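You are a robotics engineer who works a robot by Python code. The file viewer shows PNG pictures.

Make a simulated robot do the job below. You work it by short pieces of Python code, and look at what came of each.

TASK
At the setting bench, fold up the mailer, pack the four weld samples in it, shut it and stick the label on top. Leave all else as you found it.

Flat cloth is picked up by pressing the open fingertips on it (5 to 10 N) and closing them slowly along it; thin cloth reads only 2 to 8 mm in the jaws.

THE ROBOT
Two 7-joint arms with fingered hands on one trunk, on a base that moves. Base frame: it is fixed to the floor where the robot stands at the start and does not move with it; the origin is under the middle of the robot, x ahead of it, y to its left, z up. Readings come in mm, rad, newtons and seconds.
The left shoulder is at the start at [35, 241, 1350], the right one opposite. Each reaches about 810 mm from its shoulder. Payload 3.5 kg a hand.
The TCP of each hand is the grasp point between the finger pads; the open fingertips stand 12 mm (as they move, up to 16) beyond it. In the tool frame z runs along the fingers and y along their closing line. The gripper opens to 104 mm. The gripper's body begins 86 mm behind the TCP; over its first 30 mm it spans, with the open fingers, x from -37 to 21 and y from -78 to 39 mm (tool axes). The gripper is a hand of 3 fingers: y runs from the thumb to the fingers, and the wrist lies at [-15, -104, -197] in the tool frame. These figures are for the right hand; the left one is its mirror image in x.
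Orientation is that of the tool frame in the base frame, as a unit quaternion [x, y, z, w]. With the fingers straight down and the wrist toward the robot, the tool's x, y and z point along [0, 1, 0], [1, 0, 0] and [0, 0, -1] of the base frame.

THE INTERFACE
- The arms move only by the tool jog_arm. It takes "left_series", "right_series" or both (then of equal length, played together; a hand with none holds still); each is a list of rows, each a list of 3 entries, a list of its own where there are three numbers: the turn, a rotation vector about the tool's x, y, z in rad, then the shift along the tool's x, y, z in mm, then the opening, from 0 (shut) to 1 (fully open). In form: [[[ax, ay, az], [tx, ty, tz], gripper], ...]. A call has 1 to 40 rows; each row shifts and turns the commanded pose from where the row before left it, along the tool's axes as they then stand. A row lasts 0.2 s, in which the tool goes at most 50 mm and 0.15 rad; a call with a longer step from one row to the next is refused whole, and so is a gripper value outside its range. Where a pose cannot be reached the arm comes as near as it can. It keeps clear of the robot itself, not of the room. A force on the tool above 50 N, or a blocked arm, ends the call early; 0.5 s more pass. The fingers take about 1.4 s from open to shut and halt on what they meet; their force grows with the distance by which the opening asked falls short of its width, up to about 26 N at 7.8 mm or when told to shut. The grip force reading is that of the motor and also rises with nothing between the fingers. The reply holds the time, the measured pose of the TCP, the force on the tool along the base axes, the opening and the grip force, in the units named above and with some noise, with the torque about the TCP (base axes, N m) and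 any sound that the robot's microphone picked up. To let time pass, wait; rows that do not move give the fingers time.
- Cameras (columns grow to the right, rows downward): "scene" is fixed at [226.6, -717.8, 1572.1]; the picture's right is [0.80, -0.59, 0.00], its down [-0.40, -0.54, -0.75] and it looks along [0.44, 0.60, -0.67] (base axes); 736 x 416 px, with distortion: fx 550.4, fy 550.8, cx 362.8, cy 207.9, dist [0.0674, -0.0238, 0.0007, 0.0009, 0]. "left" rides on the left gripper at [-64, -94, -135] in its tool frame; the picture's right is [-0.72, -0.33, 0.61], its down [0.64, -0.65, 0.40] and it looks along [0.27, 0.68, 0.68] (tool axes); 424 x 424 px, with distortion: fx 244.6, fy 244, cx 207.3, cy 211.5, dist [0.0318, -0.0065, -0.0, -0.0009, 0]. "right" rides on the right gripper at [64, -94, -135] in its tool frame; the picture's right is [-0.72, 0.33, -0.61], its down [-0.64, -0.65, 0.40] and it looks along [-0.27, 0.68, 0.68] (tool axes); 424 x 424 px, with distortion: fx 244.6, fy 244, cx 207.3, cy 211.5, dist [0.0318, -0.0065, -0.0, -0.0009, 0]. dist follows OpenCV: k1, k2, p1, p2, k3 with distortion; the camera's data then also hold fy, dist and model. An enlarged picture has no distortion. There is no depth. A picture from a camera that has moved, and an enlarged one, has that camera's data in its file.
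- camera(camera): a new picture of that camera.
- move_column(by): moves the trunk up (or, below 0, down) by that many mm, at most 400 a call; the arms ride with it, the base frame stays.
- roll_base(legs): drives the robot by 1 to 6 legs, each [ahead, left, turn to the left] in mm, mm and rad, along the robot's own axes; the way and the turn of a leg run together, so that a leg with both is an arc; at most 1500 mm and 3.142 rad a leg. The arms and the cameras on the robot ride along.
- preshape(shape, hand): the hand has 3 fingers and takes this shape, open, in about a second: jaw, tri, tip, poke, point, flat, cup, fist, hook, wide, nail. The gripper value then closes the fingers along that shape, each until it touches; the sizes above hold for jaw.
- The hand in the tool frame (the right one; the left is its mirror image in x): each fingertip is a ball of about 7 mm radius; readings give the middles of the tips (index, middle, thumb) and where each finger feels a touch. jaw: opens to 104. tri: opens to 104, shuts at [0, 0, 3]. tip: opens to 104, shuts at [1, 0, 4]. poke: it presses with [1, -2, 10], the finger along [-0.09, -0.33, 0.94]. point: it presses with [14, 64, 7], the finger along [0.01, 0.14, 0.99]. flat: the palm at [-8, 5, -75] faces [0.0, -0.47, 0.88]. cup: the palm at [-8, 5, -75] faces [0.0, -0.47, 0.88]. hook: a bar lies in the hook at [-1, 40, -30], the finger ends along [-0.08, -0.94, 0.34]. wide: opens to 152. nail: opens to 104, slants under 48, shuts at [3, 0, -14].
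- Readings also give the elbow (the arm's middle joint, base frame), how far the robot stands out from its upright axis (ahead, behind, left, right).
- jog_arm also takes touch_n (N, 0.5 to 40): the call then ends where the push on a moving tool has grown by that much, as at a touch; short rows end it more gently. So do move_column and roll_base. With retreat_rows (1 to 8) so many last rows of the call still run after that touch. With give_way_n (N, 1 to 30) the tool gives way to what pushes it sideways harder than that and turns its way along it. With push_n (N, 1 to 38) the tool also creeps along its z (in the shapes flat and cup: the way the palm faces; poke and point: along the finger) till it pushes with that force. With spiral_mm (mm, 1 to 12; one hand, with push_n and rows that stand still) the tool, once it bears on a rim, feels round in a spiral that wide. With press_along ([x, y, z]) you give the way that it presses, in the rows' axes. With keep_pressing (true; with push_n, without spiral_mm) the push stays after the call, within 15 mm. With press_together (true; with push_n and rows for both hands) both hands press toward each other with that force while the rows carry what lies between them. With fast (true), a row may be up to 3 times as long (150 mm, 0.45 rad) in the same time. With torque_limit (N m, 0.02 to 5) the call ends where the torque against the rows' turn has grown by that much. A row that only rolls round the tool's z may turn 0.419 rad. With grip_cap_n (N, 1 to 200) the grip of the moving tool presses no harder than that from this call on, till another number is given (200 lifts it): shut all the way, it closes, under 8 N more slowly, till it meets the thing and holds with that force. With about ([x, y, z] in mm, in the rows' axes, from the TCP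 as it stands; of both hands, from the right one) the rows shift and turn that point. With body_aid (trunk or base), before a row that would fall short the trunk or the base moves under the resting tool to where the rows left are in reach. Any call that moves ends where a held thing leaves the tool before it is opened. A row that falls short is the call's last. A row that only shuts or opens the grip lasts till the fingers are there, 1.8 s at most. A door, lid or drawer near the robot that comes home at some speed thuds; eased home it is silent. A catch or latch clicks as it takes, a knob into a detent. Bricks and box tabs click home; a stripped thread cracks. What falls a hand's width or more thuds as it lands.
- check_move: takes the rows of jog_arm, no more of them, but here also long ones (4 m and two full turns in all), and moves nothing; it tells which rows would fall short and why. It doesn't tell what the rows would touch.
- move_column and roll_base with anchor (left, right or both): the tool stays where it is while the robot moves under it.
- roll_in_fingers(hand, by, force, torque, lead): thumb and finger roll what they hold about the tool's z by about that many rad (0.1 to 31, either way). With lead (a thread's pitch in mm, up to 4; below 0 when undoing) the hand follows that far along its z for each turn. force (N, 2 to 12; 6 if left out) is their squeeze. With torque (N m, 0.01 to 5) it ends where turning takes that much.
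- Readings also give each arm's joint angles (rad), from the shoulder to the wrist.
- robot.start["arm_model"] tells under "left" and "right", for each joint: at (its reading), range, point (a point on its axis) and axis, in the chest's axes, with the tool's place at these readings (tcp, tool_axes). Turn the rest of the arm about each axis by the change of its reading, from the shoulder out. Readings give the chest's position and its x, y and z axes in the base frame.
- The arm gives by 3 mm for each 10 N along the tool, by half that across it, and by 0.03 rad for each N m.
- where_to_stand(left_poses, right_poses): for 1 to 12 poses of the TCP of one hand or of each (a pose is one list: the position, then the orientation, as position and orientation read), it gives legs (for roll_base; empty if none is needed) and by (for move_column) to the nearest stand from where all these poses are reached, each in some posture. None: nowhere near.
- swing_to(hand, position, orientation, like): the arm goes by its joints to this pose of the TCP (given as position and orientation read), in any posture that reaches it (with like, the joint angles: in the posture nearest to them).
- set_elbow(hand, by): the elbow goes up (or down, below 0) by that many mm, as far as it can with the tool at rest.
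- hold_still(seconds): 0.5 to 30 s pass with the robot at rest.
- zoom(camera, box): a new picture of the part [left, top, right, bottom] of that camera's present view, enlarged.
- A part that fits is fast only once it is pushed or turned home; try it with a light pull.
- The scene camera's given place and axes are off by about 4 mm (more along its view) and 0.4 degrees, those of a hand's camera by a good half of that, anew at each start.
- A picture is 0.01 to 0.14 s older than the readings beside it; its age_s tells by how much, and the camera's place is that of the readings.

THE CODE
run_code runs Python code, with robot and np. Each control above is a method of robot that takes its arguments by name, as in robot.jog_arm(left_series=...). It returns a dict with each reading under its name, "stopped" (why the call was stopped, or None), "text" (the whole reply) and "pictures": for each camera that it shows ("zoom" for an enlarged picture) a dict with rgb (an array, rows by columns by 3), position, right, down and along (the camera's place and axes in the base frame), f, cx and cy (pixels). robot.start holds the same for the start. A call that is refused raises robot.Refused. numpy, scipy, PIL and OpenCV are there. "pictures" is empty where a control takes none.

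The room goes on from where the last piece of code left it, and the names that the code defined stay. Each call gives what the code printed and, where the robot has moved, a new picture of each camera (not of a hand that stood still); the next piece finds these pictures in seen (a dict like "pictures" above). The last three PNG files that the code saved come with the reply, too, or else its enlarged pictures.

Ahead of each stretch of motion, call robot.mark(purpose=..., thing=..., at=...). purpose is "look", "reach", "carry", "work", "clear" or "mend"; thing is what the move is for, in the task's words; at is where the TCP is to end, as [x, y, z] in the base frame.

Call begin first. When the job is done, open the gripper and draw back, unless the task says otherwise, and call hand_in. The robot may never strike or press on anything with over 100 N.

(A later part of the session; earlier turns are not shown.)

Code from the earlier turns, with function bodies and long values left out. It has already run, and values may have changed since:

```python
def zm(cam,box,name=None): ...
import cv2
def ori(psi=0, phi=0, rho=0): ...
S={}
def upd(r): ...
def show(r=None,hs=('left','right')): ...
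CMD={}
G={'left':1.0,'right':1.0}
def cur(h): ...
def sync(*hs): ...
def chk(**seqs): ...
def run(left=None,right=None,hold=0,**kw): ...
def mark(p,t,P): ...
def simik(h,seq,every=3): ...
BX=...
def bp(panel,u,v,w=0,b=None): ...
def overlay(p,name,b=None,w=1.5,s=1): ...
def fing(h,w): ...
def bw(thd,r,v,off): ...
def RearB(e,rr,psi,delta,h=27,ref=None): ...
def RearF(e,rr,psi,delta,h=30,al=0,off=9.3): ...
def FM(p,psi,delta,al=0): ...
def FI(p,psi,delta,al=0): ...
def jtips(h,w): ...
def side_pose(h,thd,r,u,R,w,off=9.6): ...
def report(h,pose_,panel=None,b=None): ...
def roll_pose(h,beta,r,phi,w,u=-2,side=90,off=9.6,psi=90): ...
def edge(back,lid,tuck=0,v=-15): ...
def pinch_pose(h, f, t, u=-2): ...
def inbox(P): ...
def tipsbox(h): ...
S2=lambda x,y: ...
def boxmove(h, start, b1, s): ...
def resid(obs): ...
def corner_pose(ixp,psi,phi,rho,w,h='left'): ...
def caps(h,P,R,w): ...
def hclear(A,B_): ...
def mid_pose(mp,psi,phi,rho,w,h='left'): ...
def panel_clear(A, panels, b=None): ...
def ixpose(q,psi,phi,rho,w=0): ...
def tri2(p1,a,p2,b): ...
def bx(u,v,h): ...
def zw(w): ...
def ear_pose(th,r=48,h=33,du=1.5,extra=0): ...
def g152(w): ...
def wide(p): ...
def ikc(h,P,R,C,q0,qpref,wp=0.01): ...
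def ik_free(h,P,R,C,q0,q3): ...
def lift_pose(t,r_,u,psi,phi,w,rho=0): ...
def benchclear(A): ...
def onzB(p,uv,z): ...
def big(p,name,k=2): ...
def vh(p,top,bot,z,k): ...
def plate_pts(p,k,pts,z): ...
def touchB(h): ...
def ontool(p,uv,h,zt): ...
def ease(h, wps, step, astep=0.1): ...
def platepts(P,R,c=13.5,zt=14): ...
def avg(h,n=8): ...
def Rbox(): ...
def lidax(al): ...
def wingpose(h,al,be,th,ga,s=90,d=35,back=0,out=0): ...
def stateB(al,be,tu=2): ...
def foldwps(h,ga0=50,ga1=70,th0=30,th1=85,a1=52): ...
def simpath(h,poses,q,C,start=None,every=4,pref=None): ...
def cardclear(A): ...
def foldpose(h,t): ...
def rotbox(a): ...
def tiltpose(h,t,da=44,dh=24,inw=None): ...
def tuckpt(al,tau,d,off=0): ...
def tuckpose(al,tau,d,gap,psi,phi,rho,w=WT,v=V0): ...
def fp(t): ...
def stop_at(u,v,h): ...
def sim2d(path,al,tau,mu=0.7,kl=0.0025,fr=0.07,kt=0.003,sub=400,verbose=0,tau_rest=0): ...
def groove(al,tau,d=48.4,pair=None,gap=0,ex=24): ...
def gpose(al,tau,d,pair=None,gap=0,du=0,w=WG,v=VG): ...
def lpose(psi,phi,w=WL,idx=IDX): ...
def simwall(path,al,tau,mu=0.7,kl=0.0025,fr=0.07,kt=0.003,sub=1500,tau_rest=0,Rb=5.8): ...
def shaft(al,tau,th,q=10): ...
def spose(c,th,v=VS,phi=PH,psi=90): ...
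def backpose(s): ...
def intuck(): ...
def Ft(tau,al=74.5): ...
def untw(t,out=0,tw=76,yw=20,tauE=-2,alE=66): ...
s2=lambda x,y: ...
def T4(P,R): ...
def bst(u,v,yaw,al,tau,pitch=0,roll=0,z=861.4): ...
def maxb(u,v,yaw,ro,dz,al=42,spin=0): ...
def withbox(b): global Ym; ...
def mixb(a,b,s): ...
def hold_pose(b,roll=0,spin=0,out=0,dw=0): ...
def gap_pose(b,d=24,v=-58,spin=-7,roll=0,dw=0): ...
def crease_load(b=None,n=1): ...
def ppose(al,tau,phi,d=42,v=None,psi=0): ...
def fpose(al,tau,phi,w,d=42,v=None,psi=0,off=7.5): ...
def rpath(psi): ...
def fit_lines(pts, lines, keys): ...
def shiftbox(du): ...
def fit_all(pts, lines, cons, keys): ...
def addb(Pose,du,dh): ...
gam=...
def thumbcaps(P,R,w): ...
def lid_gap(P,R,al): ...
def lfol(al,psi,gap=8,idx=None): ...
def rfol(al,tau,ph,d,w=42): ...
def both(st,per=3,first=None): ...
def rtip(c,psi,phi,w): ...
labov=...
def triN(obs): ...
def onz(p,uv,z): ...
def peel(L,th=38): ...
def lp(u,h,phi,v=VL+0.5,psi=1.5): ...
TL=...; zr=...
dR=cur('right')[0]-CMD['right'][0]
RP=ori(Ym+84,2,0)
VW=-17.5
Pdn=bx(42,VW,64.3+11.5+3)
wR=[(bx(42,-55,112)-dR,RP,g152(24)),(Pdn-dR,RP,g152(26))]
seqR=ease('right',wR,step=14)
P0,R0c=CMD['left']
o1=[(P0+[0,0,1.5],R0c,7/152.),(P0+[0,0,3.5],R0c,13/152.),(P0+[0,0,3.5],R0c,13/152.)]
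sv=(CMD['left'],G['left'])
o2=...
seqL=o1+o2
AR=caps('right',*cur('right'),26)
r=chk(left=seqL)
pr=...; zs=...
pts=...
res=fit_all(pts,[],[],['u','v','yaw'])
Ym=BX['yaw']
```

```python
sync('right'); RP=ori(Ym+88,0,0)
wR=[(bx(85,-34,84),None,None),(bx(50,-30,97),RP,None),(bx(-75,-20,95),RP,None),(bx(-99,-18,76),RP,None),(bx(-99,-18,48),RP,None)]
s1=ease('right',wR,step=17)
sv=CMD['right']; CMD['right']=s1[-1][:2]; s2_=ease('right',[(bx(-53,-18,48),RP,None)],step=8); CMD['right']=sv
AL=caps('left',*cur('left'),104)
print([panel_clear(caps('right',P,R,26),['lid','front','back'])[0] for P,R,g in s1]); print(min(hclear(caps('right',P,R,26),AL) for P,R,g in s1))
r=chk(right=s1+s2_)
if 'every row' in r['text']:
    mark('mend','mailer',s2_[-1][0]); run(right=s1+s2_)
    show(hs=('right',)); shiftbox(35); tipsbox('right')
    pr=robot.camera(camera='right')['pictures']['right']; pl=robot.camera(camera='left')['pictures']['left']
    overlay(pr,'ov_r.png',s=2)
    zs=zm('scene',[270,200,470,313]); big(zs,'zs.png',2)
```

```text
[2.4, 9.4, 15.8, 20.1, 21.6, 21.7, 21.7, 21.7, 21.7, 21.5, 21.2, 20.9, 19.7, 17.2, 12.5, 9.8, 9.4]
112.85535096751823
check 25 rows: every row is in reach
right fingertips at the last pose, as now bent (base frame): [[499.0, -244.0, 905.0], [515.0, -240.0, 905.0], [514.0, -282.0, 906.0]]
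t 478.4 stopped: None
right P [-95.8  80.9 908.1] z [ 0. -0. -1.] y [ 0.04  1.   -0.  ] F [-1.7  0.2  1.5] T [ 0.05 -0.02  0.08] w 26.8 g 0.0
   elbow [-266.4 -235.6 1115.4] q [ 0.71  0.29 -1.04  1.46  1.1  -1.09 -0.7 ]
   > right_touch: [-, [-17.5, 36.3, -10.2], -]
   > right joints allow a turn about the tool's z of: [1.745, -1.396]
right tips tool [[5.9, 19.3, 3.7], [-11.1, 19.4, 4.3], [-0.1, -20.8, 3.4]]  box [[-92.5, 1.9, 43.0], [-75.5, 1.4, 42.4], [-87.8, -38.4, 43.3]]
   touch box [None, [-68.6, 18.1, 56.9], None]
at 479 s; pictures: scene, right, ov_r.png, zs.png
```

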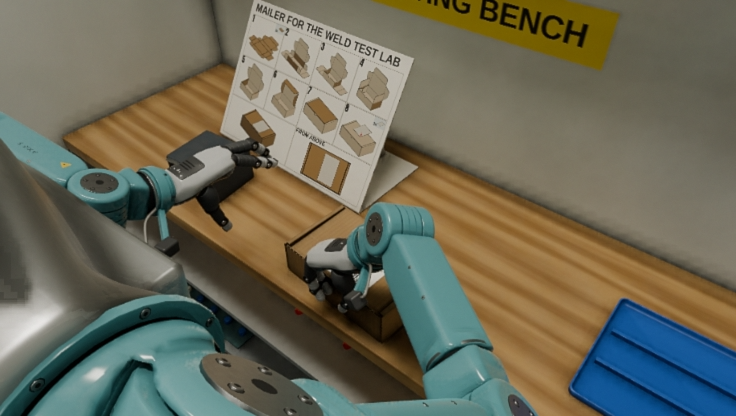

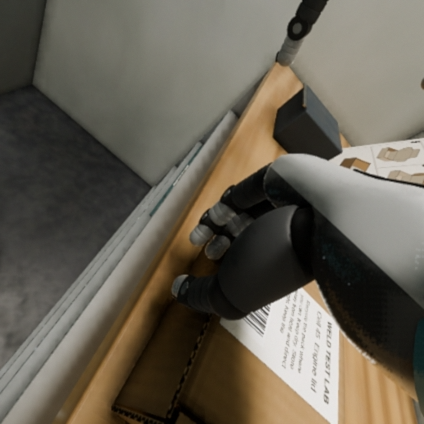

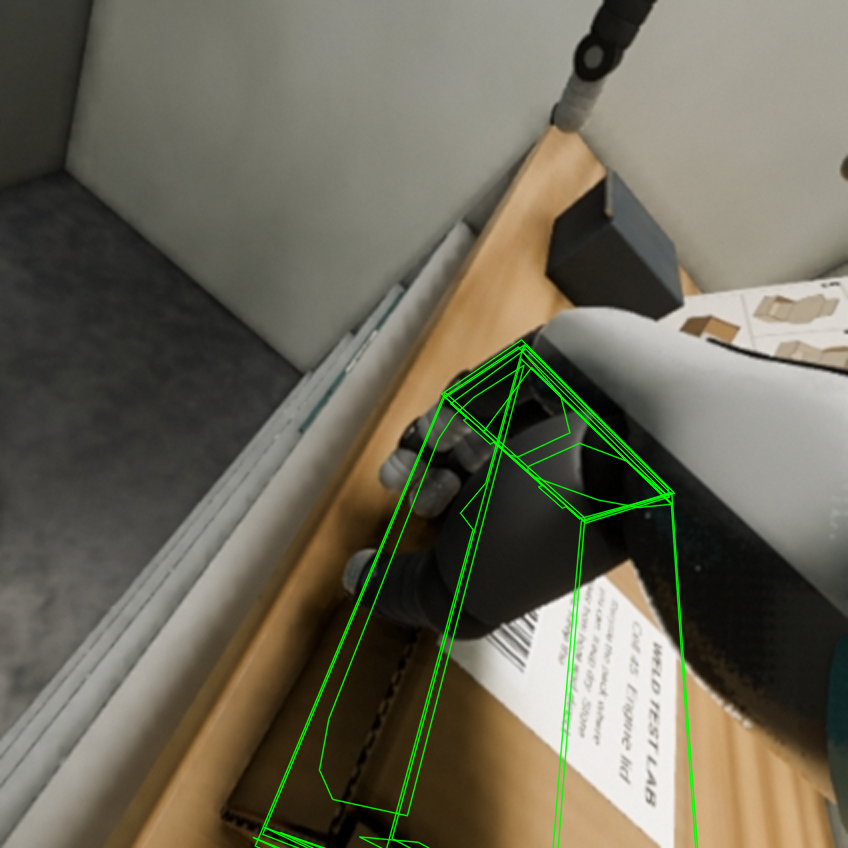

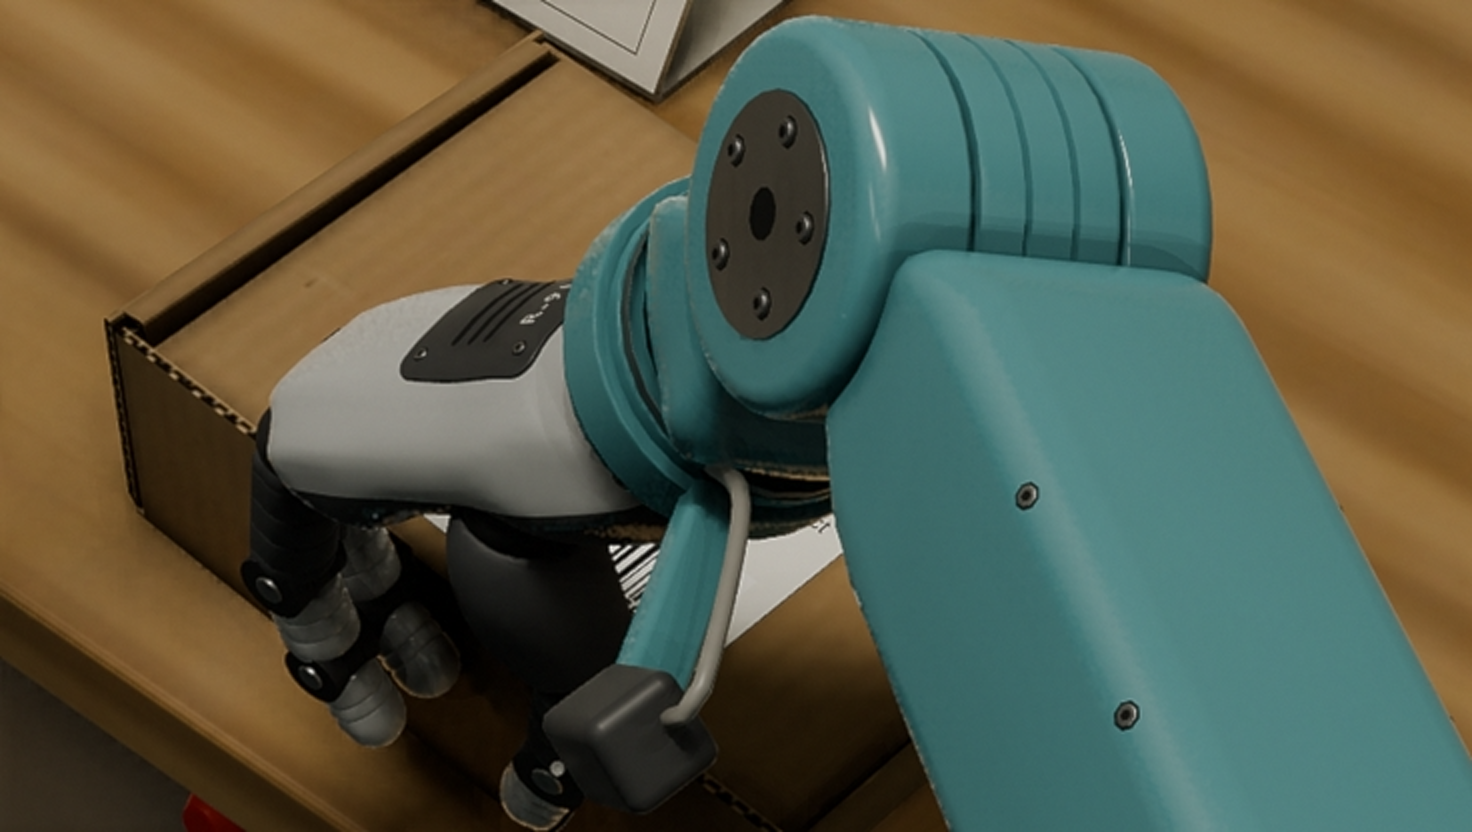

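```python
pts=[(pr,s2(221,815),'sideR',(-68,-106.5,-1.5)),(zs,s2(106,319),'sideL',(-68,172,-1.5)),(zs,s2(537,33),'sideL',(68,172,-1.5)),(pr,s2(437,651),'lid',(253,-52.3,-1.5)),(pr,s2(675,846),'lid',(138,-52.6,-1.5))]
res=fit_all(pts,[],[],['u','v','yaw']); print(res.round(1)); Ym=BX['yaw']
for c in [(-68,-108),(-68,108),(68,108),(68,-108)]: print(c,bp('floor',*c,-1.5))
dR=cur('right')[0]-CMD['right'][0]; print(dR); tipsbox('right')
c0=inbox(CMD['right'][0]); RP=ori(Ym+90,-1.5,0); VW=-14.5
wR=[(bx(c0[0]-5,c0[1],c0[2]+14),None,None),(bx(c0[0]-2,VW,84),RP,None),(bx(-62,VW,88),RP,None),(bx(-44,VW,78),RP,None)]
s1=ease('right',wR,step=11)
print([panel_clear(caps('right',P,R,26),['lid','front'])[0] for P,R,g in s1])
r=chk(right=s1+[(bx(46,VW,75),RP,G['right'])])
if 'every row' in r['text']:
    mark('reach','label',s1[-1][0]); run(right=s1)
    mark('work','label',bx(-44,VW,72))
    run(right=[(*CMD['right'],G['right'])]*4,push_n=6,keep_pressing=True)
    show(hs=('right',)); tipsbox('right')
    pr=robot.camera(camera='right')['pictures']['right']; big(pr,'r.png',2)
```

```text
{'u': -11.1, 'v': 92.5, 'yaw': -6.2} rms 1.25 max 3.21
[ 2.7 -0.9  0.9  0.8 -0.5 -0.1 -0.4  0.5  0.2 -3.2  1.2 -1.1 -0.4  0.7 -0. ]
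(-68, -108) [-90.4  -7.5 859.9]
(-68, 108) [-67.  207.3 859.9]
(68, 108) [ 68.2 192.6 859.9]
(68, -108) [ 44.9 -22.2 859.9]
[ 0.8  0.4 -1.3]
right tips tool [[5.9, 19.3, 3.7], [-11.1, 19.4, 4.3], [-0.1, -20.8, 3.4]]  box [[-90.3, -1.9, 43.0], [-73.3, -0.5, 42.4], [-81.4, -41.4, 43.3]]
   touch box [None, [-68.2, 16.8, 56.9], None]
[-0.4, 2.8, 6.2, 9.6, 12.2, 12.2, 13.0, 10.2, 6.0, 2.8]
check 11 rows: every row is in reach
right fingertips at the last pose, as now bent (base frame): [[626.0, -215.0, 932.0], [643.0, -211.0, 932.0], [639.0, -253.0, 934.0]]
t 485.3 stopped: None
right P [-55.8  83.6 935.3] z [ 0.   -0.02 -1.  ] y [ 0.11  0.99 -0.02] F [ 0.3 -0.2  7.2] T [ 0.11  0.04 -0.01] w 25.4 g 0.0
   elbow [-243.4 -218.4 1134.7] q [ 0.8   0.23 -1.    1.36  1.1  -1.13 -0.66]
   > left_mean force: [-0.14, -0.11, 0.31]
   > right_mean force: [-0.1, 0.31, 2.62]
   > right_still pressing with: 6
   > right_touch: [[8.5, 20.1, 11.5], [-15.8, 17.1, 11.9], -]
   > right joints allow a turn about the tool's z of: [1.745, -0.873]
right tips tool [[5.9, 19.3, 3.7], [-10.5, 18.4, 2.6], [-0.1, -20.8, 3.4]]  box [[-49.3, 5.5, 69.8], [-32.9, 4.6, 71.0], [-43.4, -34.6, 70.9]]
   touch box [[-51.9, 6.1, 62.0], [-27.6, 3.1, 61.7], None]
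at 485 s; pictures: scene, right, r.png
```

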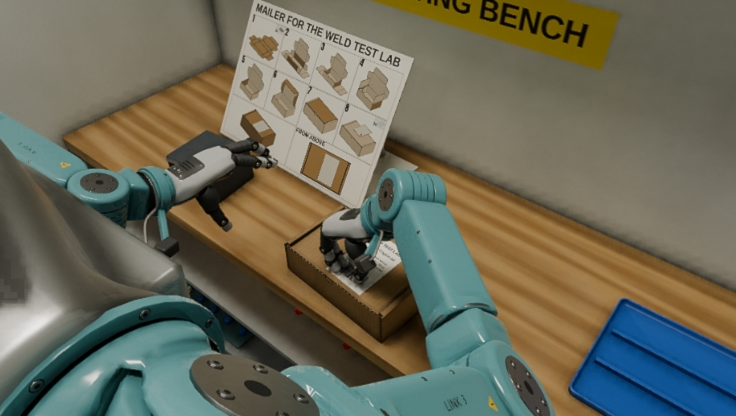

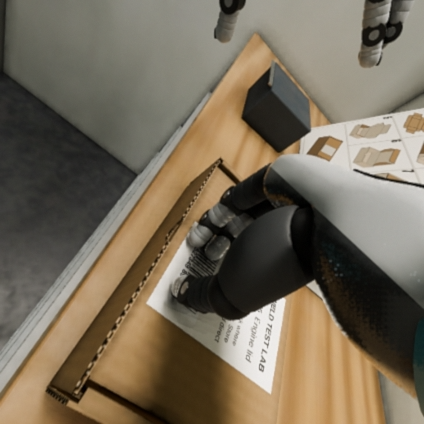

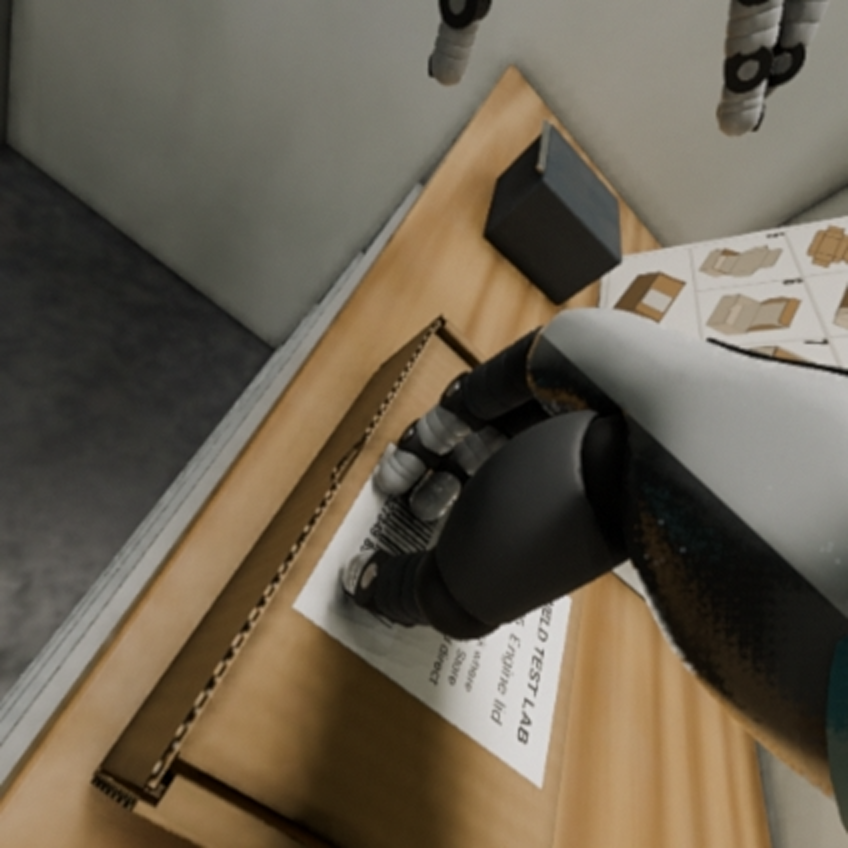

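```python
ub=bx(1,0,0)-bx(0,0,0)
P0,Rw=CMD['right']
mark('work','label',bx(-14,VW,73))
run(right=[(P0+ub*x,Rw,G['right']) for x in (3,9,16,23,30)],push_n=6,keep_pressing=True)
show(hs=('right',)); tipsbox('right')
zs2=zm('scene',[270,200,470,313]); labov(zs2,'zs.png',[bp('sideL',-68,172,-1.5),bp('sideL',68,172,-1.5)],g=1)
```

```text
t 487.1 stopped: None
right P [-26.6  80.3 935.9] z [-0.   -0.02 -1.  ] y [ 0.1   0.99 -0.02] F [-2.  -0.   6.4] T [ 0.09 -0.08  0.04] w 25.2 g 0.0
   elbow [-234.  -203.9 1148.6] q [ 0.86  0.18 -0.98  1.2   1.16 -1.13 -0.76]
   > right_still pressing with: 6
   > right_touch: [-, [-14.0, 18.0, 12.0], -]
   > right joints allow a turn about the tool's z of: [1.92, -0.698]
right tips tool [[6.3, 20.1, 4.0], [-11.2, 19.8, 4.3], [-0.1, -20.8, 3.4]]  box [[-20.5, 6.2, 70.0], [-3.0, 5.9, 69.8], [-14.0, -34.7, 71.6]]
   touch box [None, [-0.2, 3.9, 62.1], None]
at 487 s; pictures: scene, right, zs.png
```

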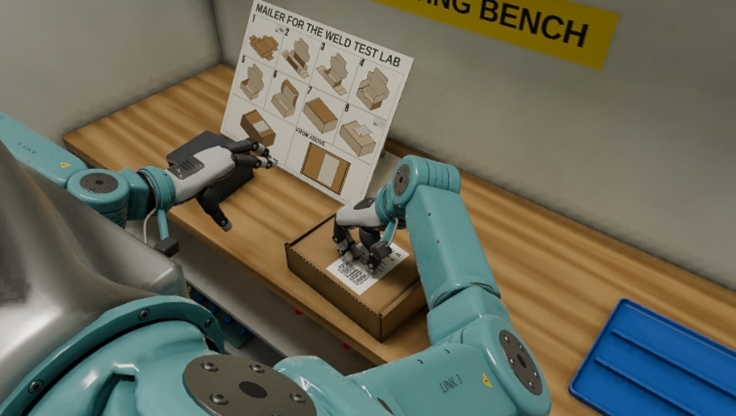

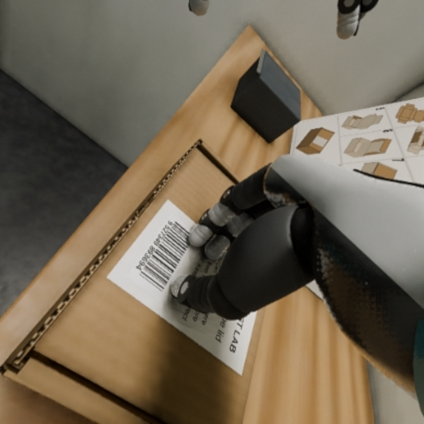

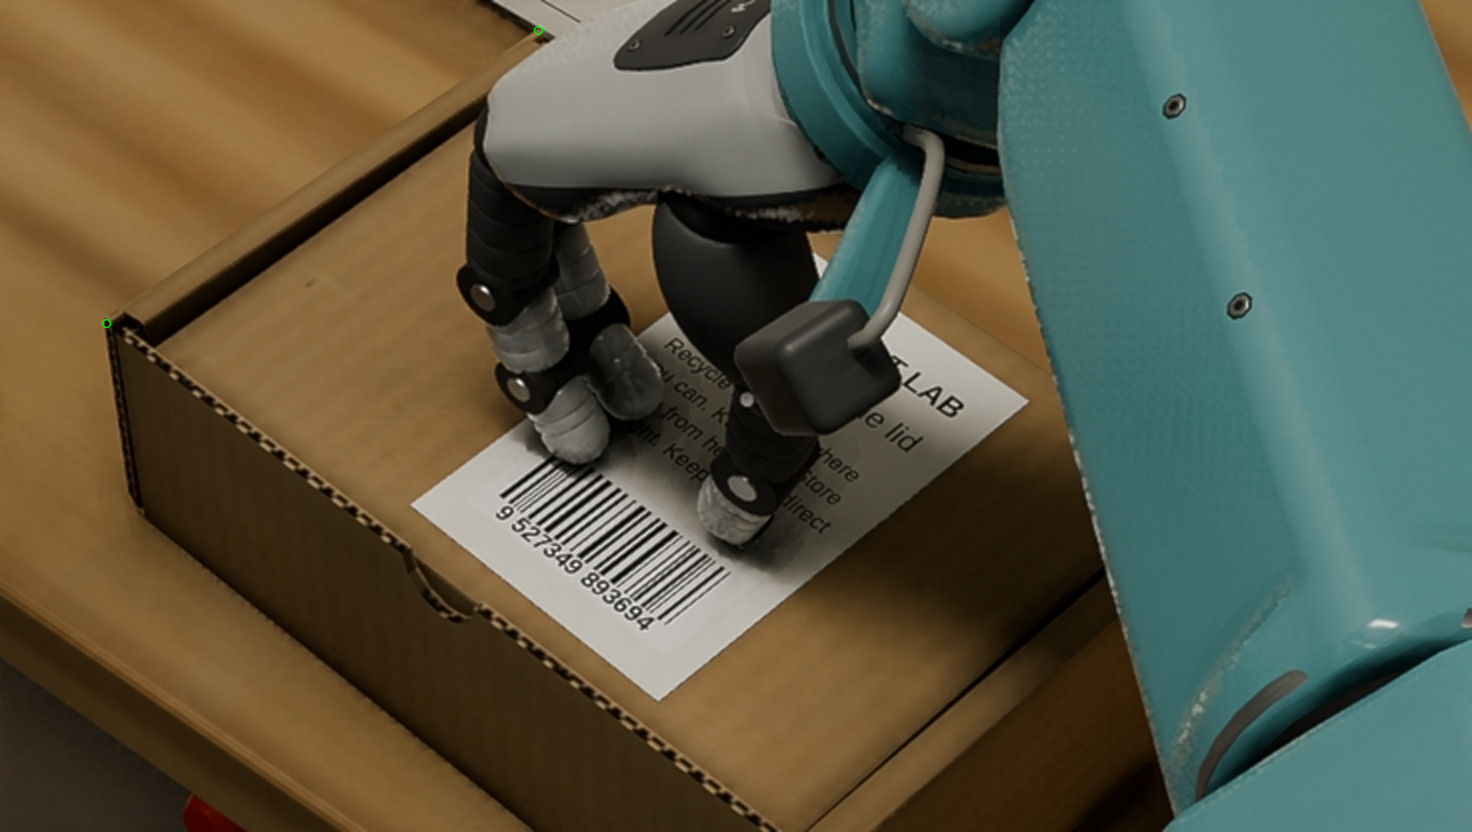

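```python
vb=bx(0,1,0)-bx(0,0,0)
P0,Rw=CMD['right']
pts_=[(4,0),(13,0),(24,0),(35,0),(45,-1),(51,-6),(53,-15),(53,-25),(49,-34),(40,-38),(28,-38),(16,-38),(4,-38),(-8,-38),(-19,-38),(-27,-38),(-30,-38)]
mark('work','label',bx(-44,VW-38,73))
run(right=[(P0+ub*a+vb*b_,Rw,G['right']) for a,b_ in pts_],push_n=6)
show(hs=('right',)); tipsbox('right')
zs2=zm('scene',[270,200,470,313]); labov(zs2,'zs.png',[bp('sideL',-68,172,-1.5),bp('sideL',68,172,-1.5)],g=1)
```

```text
t 491.2 stopped: None
right P [-57.9  47.1 933.8] z [ 0.   -0.02 -1.  ] y [ 0.11  0.99 -0.02] F [ 1.2 -1.3  5.2] T [ 0.1  -0.04 -0.04] w 25.1 g 0.1
   elbow [-257.9 -247.4 1130.1] q [ 0.76  0.33 -0.95  1.45  1.12 -1.16 -0.69]
   > right_touch: [[10.0, 20.0, 11.6], [-13.6, 16.6, 10.5], -]
   > right joints allow a turn about the tool's z of: [1.92, -1.222]
right tips tool [[5.5, 18.8, 3.9], [-10.8, 18.8, 3.8], [-0.1, -20.8, 3.4]]  box [[-47.0, -31.5, 68.0], [-30.7, -31.5, 68.2], [-41.5, -71.1, 69.5]]
   touch box [[-51.5, -30.5, 60.3], [-27.9, -33.9, 61.6], None]
at 491 s; pictures: scene, right, zs.png
```

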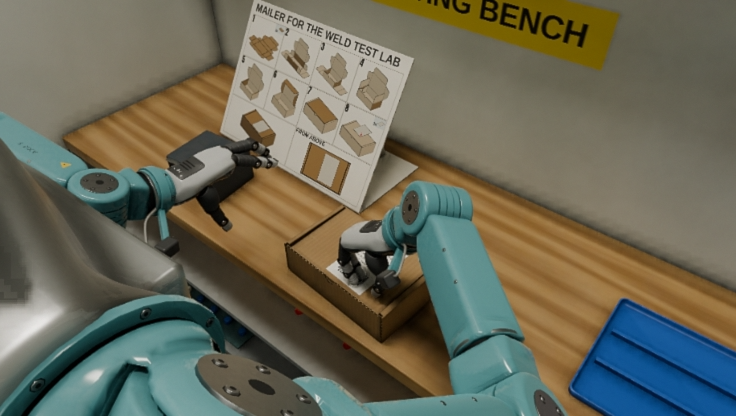

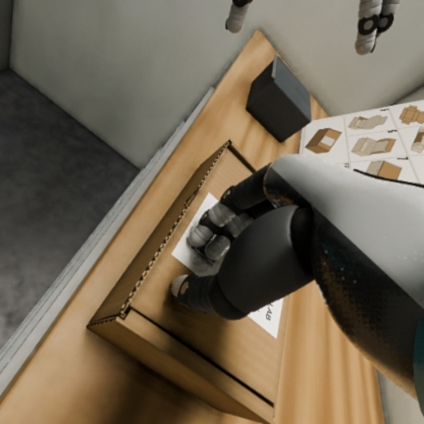

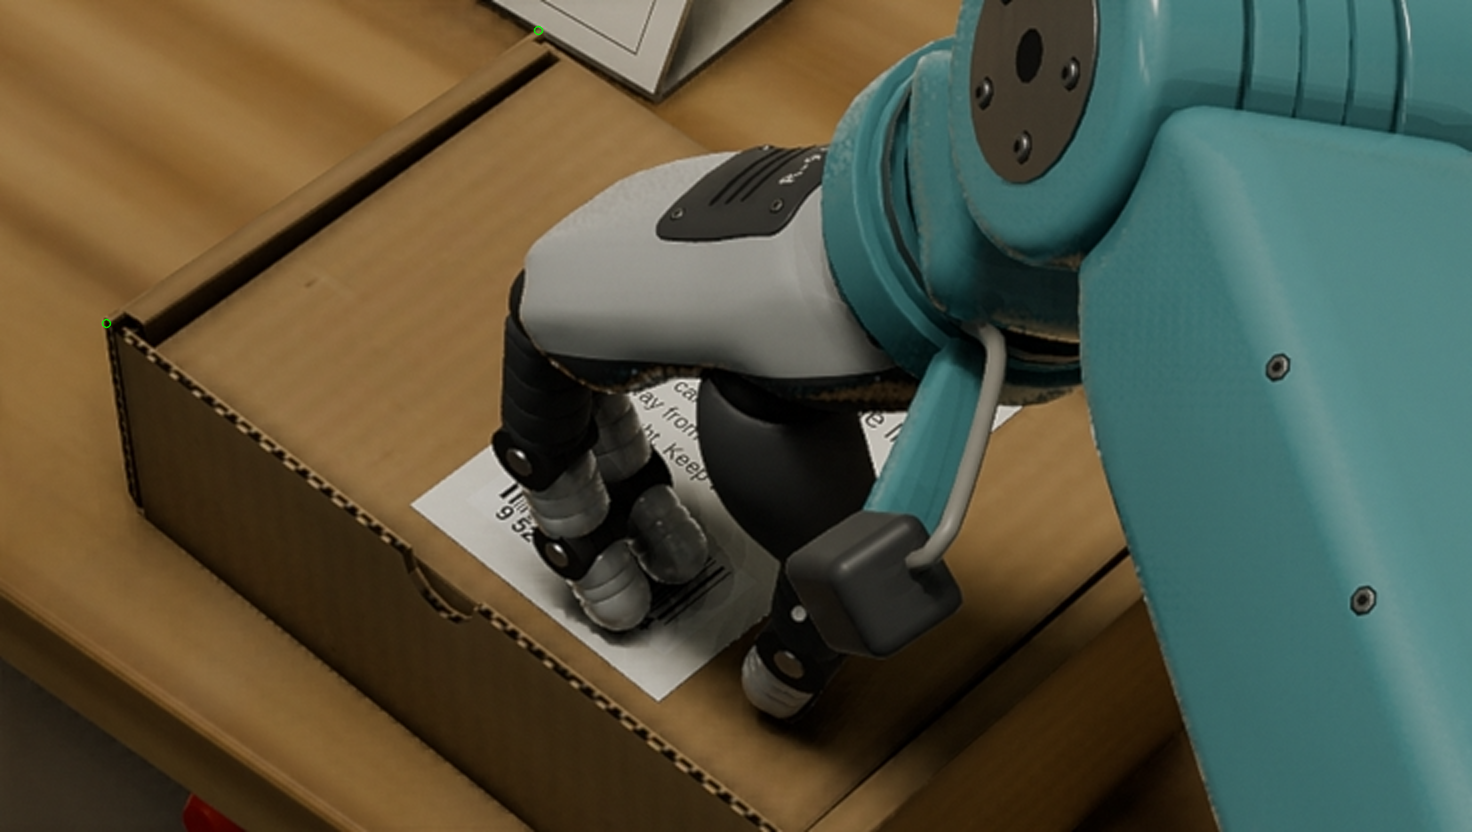

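```python
sync('right'); P0,Rw=CMD['right']
wR=[(P0+[0,-2,28],None,g152(34)),(np.array([-80,-40,1000.]),ori(72,6,0),g152(70)),(np.array([-105,-150,1015.]),ori(55,14,0),g152(104))]
seq=ease('right',wR,step=20)
print([panel_clear(caps('right',P,R,g*152),['lid','topR','front'])[0] for P,R,g in seq]); simik('right',seq,every=5)
r=chk(right=seq)
if 'every row' in r['text']:
    mark('clear','mailer',seq[-1][0]); run(right=seq,hold=3); show()
    zs=zm('scene',[265,195,495,345]); big(zs,'zs.png',2)
    pr=robot.camera(camera='right')['pictures']['right']; gam(pr,'r.png',0.8)
    ps=robot.camera(camera='scene')['pictures']['scene']; big(ps,'s.png',2)
```

```text
[5.8, 21.0, 33.9, 42.3, 51.5, 60.5, 66.3, 71.5, 78.5, 88.1, 98.1, 111.0, 121.3, 126.7]
0 [-57.9  46.9 942.3] [ 0.77  0.33 -0.95  1.45  1.12 -1.17 -0.68] elb [-256.3 -248.3 1132.8] wr [ -55.   -54.  1141.9] 0.0 0.0
5 [-73.2 -13.7 993.8] [ 0.66  0.57 -0.8   1.78  1.17 -1.16 -0.51] elb [-291.5 -320.5 1137.6] wr [ -89.9 -131.7 1183.1] 0.0 0.0
10 [ -95.9 -108.2 1012.3] [ 0.37  0.91 -0.56  2.03  1.26 -0.93 -0.43] elb [-374.  -405.5 1163.2] wr [-150.7 -238.1 1186. ] 0.0 0.0
13 [-105. -150. 1015.] [ 0.18  1.07 -0.44  2.08  1.34 -0.75 -0.43] elb [-411.5 -435.  1190.3] wr [-178.1 -280.8 1181.1] 0.0 0.0
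check 14 rows: every row is in reach
right fingertips at the last pose, as now bent (base frame): [[564.0, -466.0, 1015.0], [580.0, -471.0, 1015.0], [557.0, -506.0, 1007.0]]
t 496.9 stopped: None
left P [ -86.2  250.3 1028.9] z [ 0.59 -0.05 -0.81] y [ 0.81 -0.07  0.59] F [ 0.2 -0.2  0.4] T [-0.01 -0.02 -0.01] w 97.9 g 0.0
   elbow [-345.9  542.5 1209.9] q [ 0.87  1.   -1.68  2.32 -0.57 -1.28  1.72]
right P [-106.6 -150.7 1014.6] z [ 0.13  0.2  -0.97] y [0.56 0.8  0.24] F [-0.9  0.2 -0.4] T [0.   0.04 0.01] w 98.5 g 0.0
   elbow [-411.3 -437.7 1195.1] q [ 0.18  1.08 -0.44  2.09  1.34 -0.75 -0.43]
   > left_mean force: [-0.03, -0.01, -0.15]
   > right_mean force: [-0.21, -0.3, -0.01]
   > right joints allow a turn about the tool's z of: [2.094, -3.316]
at 499 s; pictures: scene, right, zs.png, r.png, s.png
```

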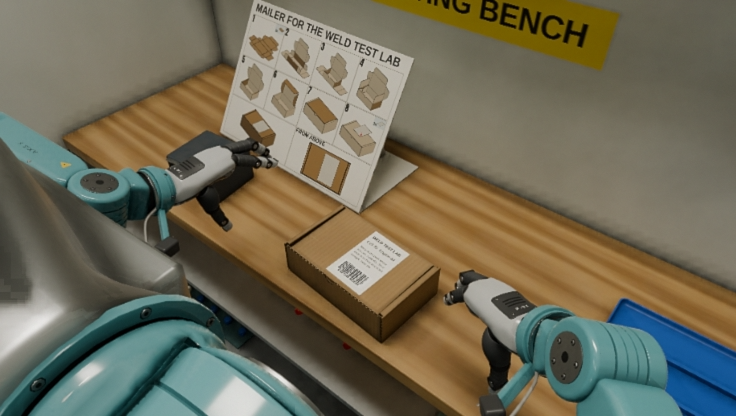

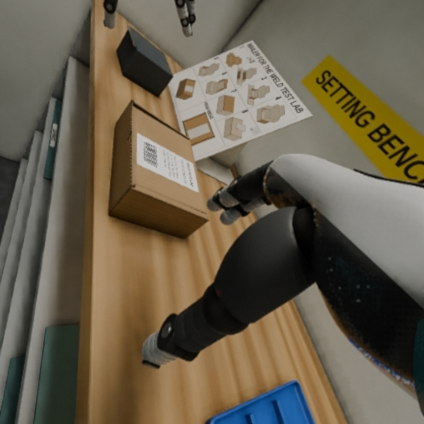

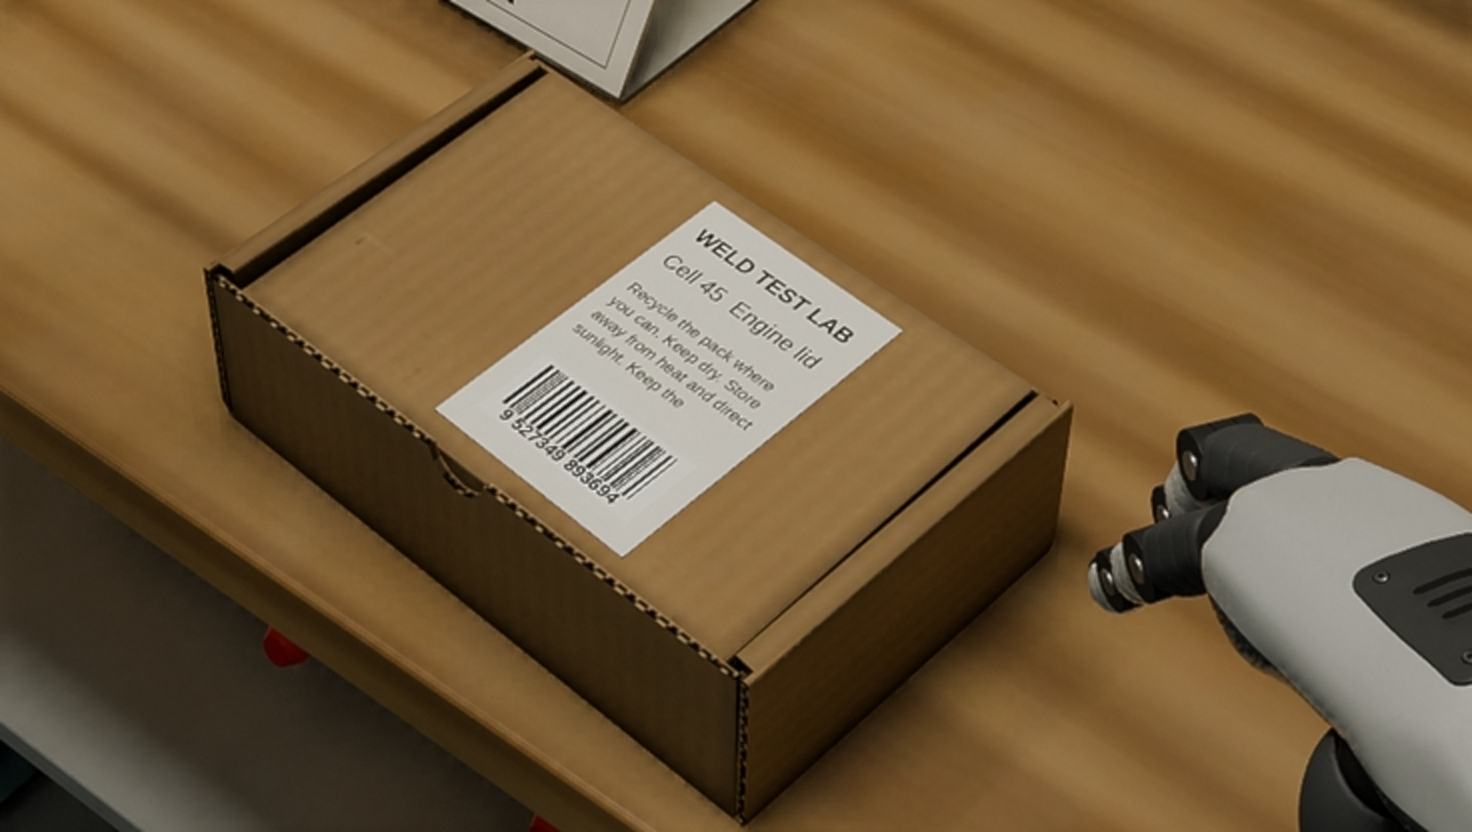

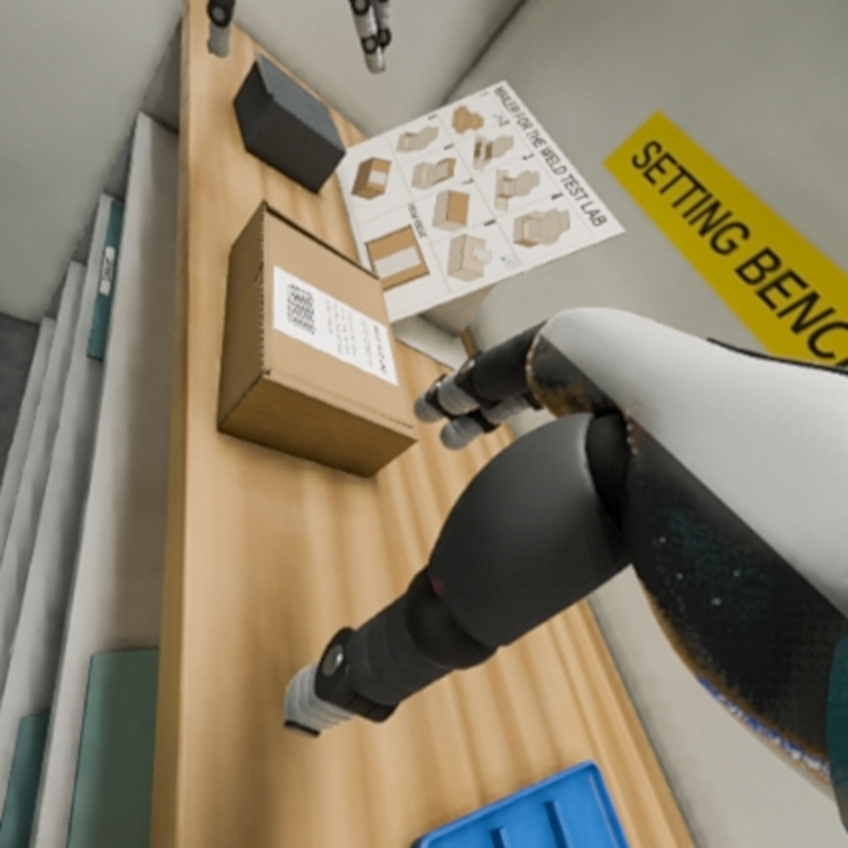

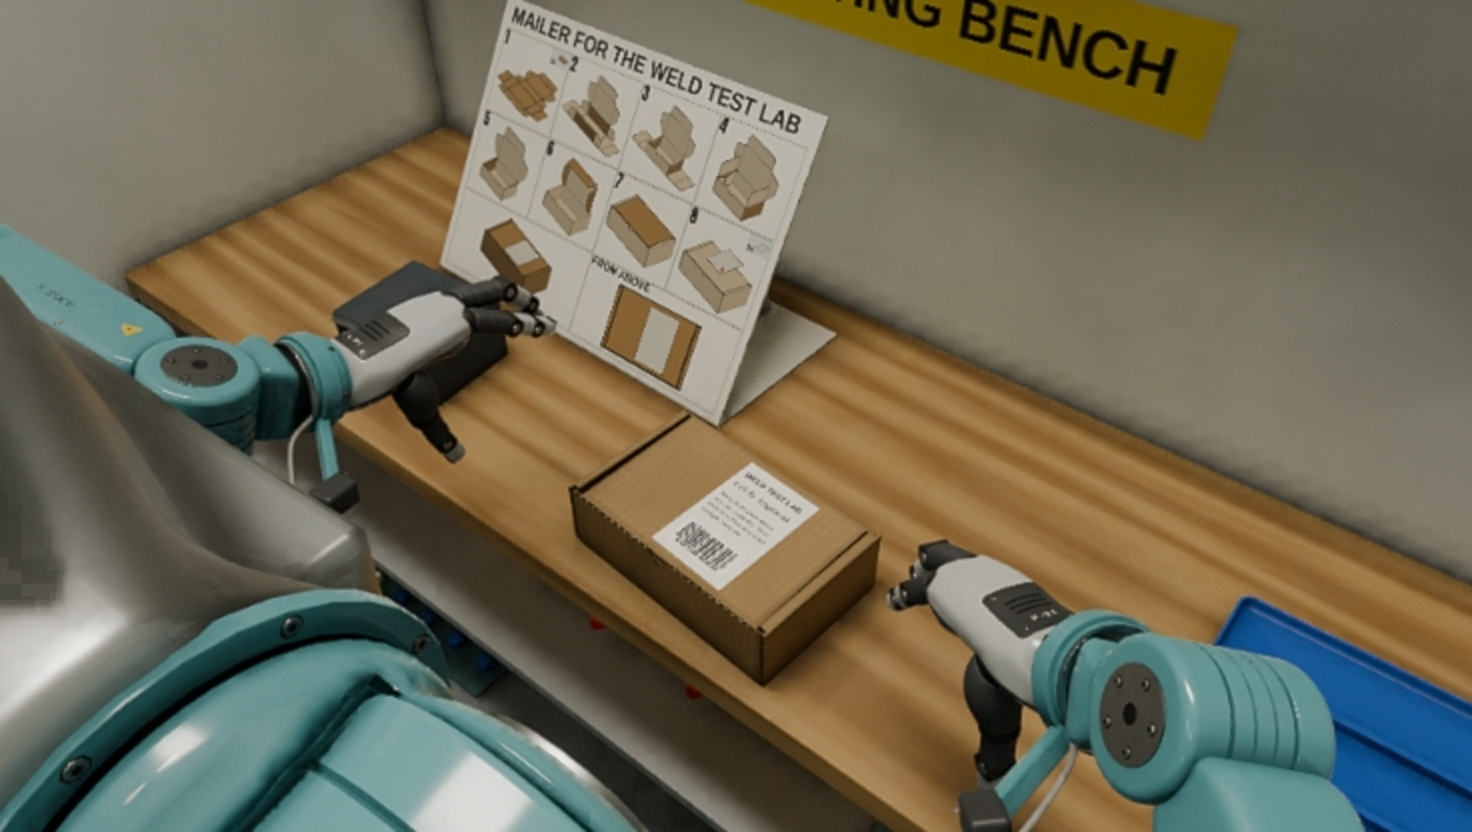

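```python
upd(robot.hold_still(seconds=5))
z2=zm('scene',[265,195,495,345]); big(z2,'zs.png',2)
a=np.asarray(zs['rgb']).astype(float).mean(2)[20:400,90:550]; b=np.asarray(z2['rgb']).astype(float).mean(2)[20:400,90:550]
d=np.abs(cv2.GaussianBlur(a/a.mean(),(5,5),0)-cv2.GaussianBlur(b/b.mean(),(5,5),0)); print('largest change',d.max().round(3),S['r']['stopped'])
```

```text
largest change 0.337 None
at 506 s; pictures: scene, zs.png
```

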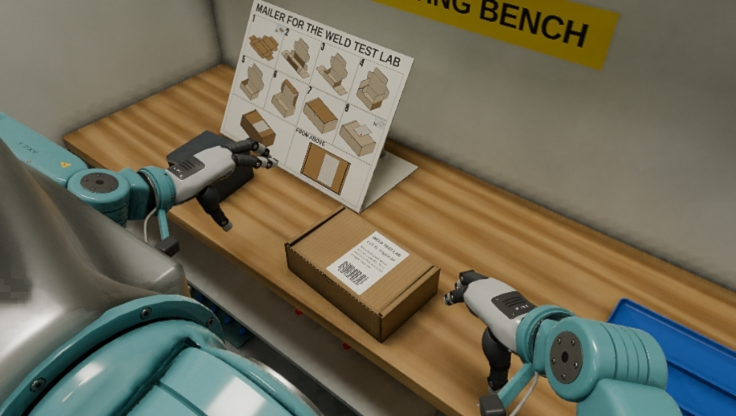

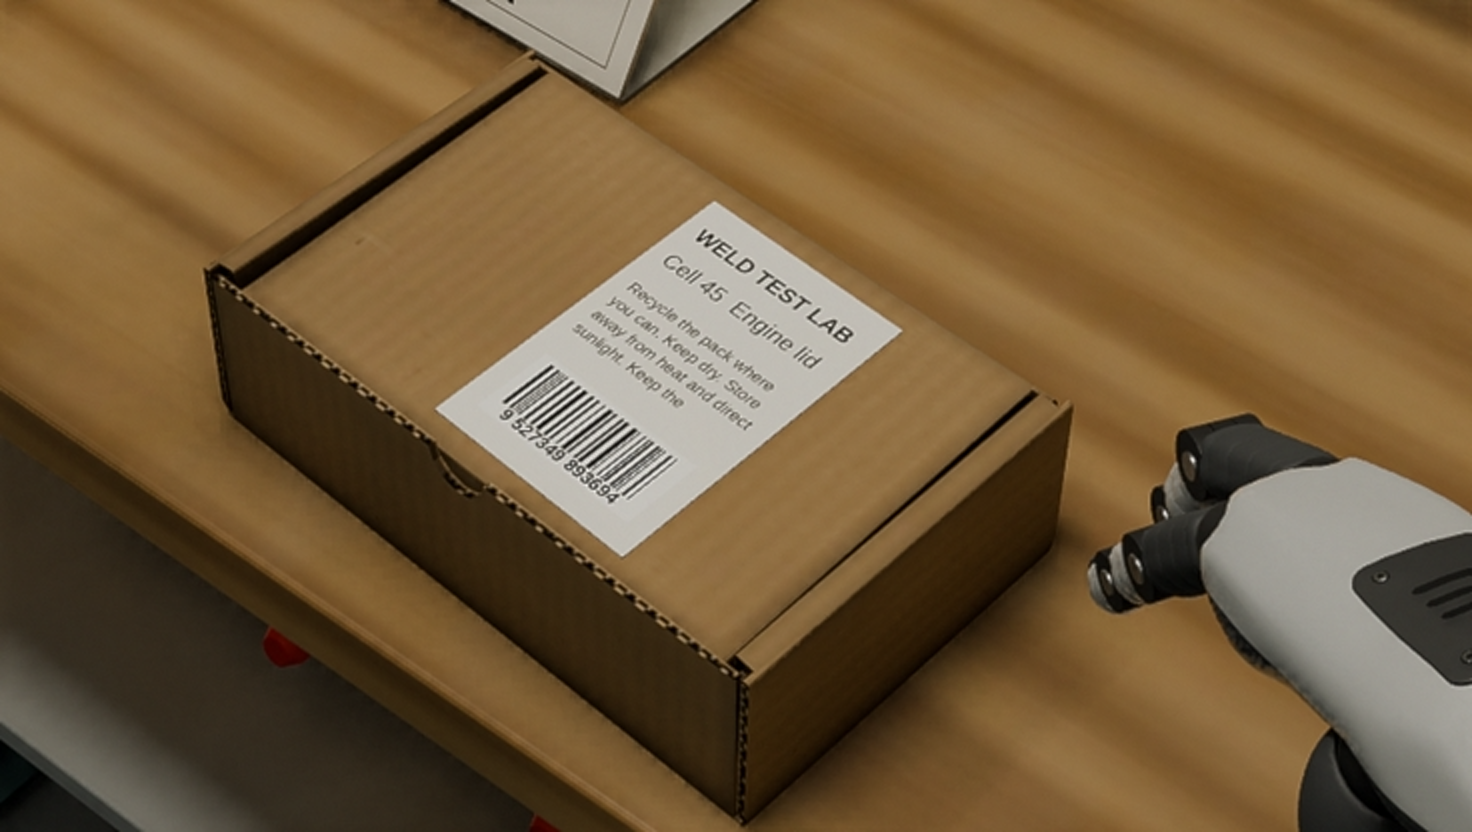

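Request:
hand_in()

```text
Handed in.
```

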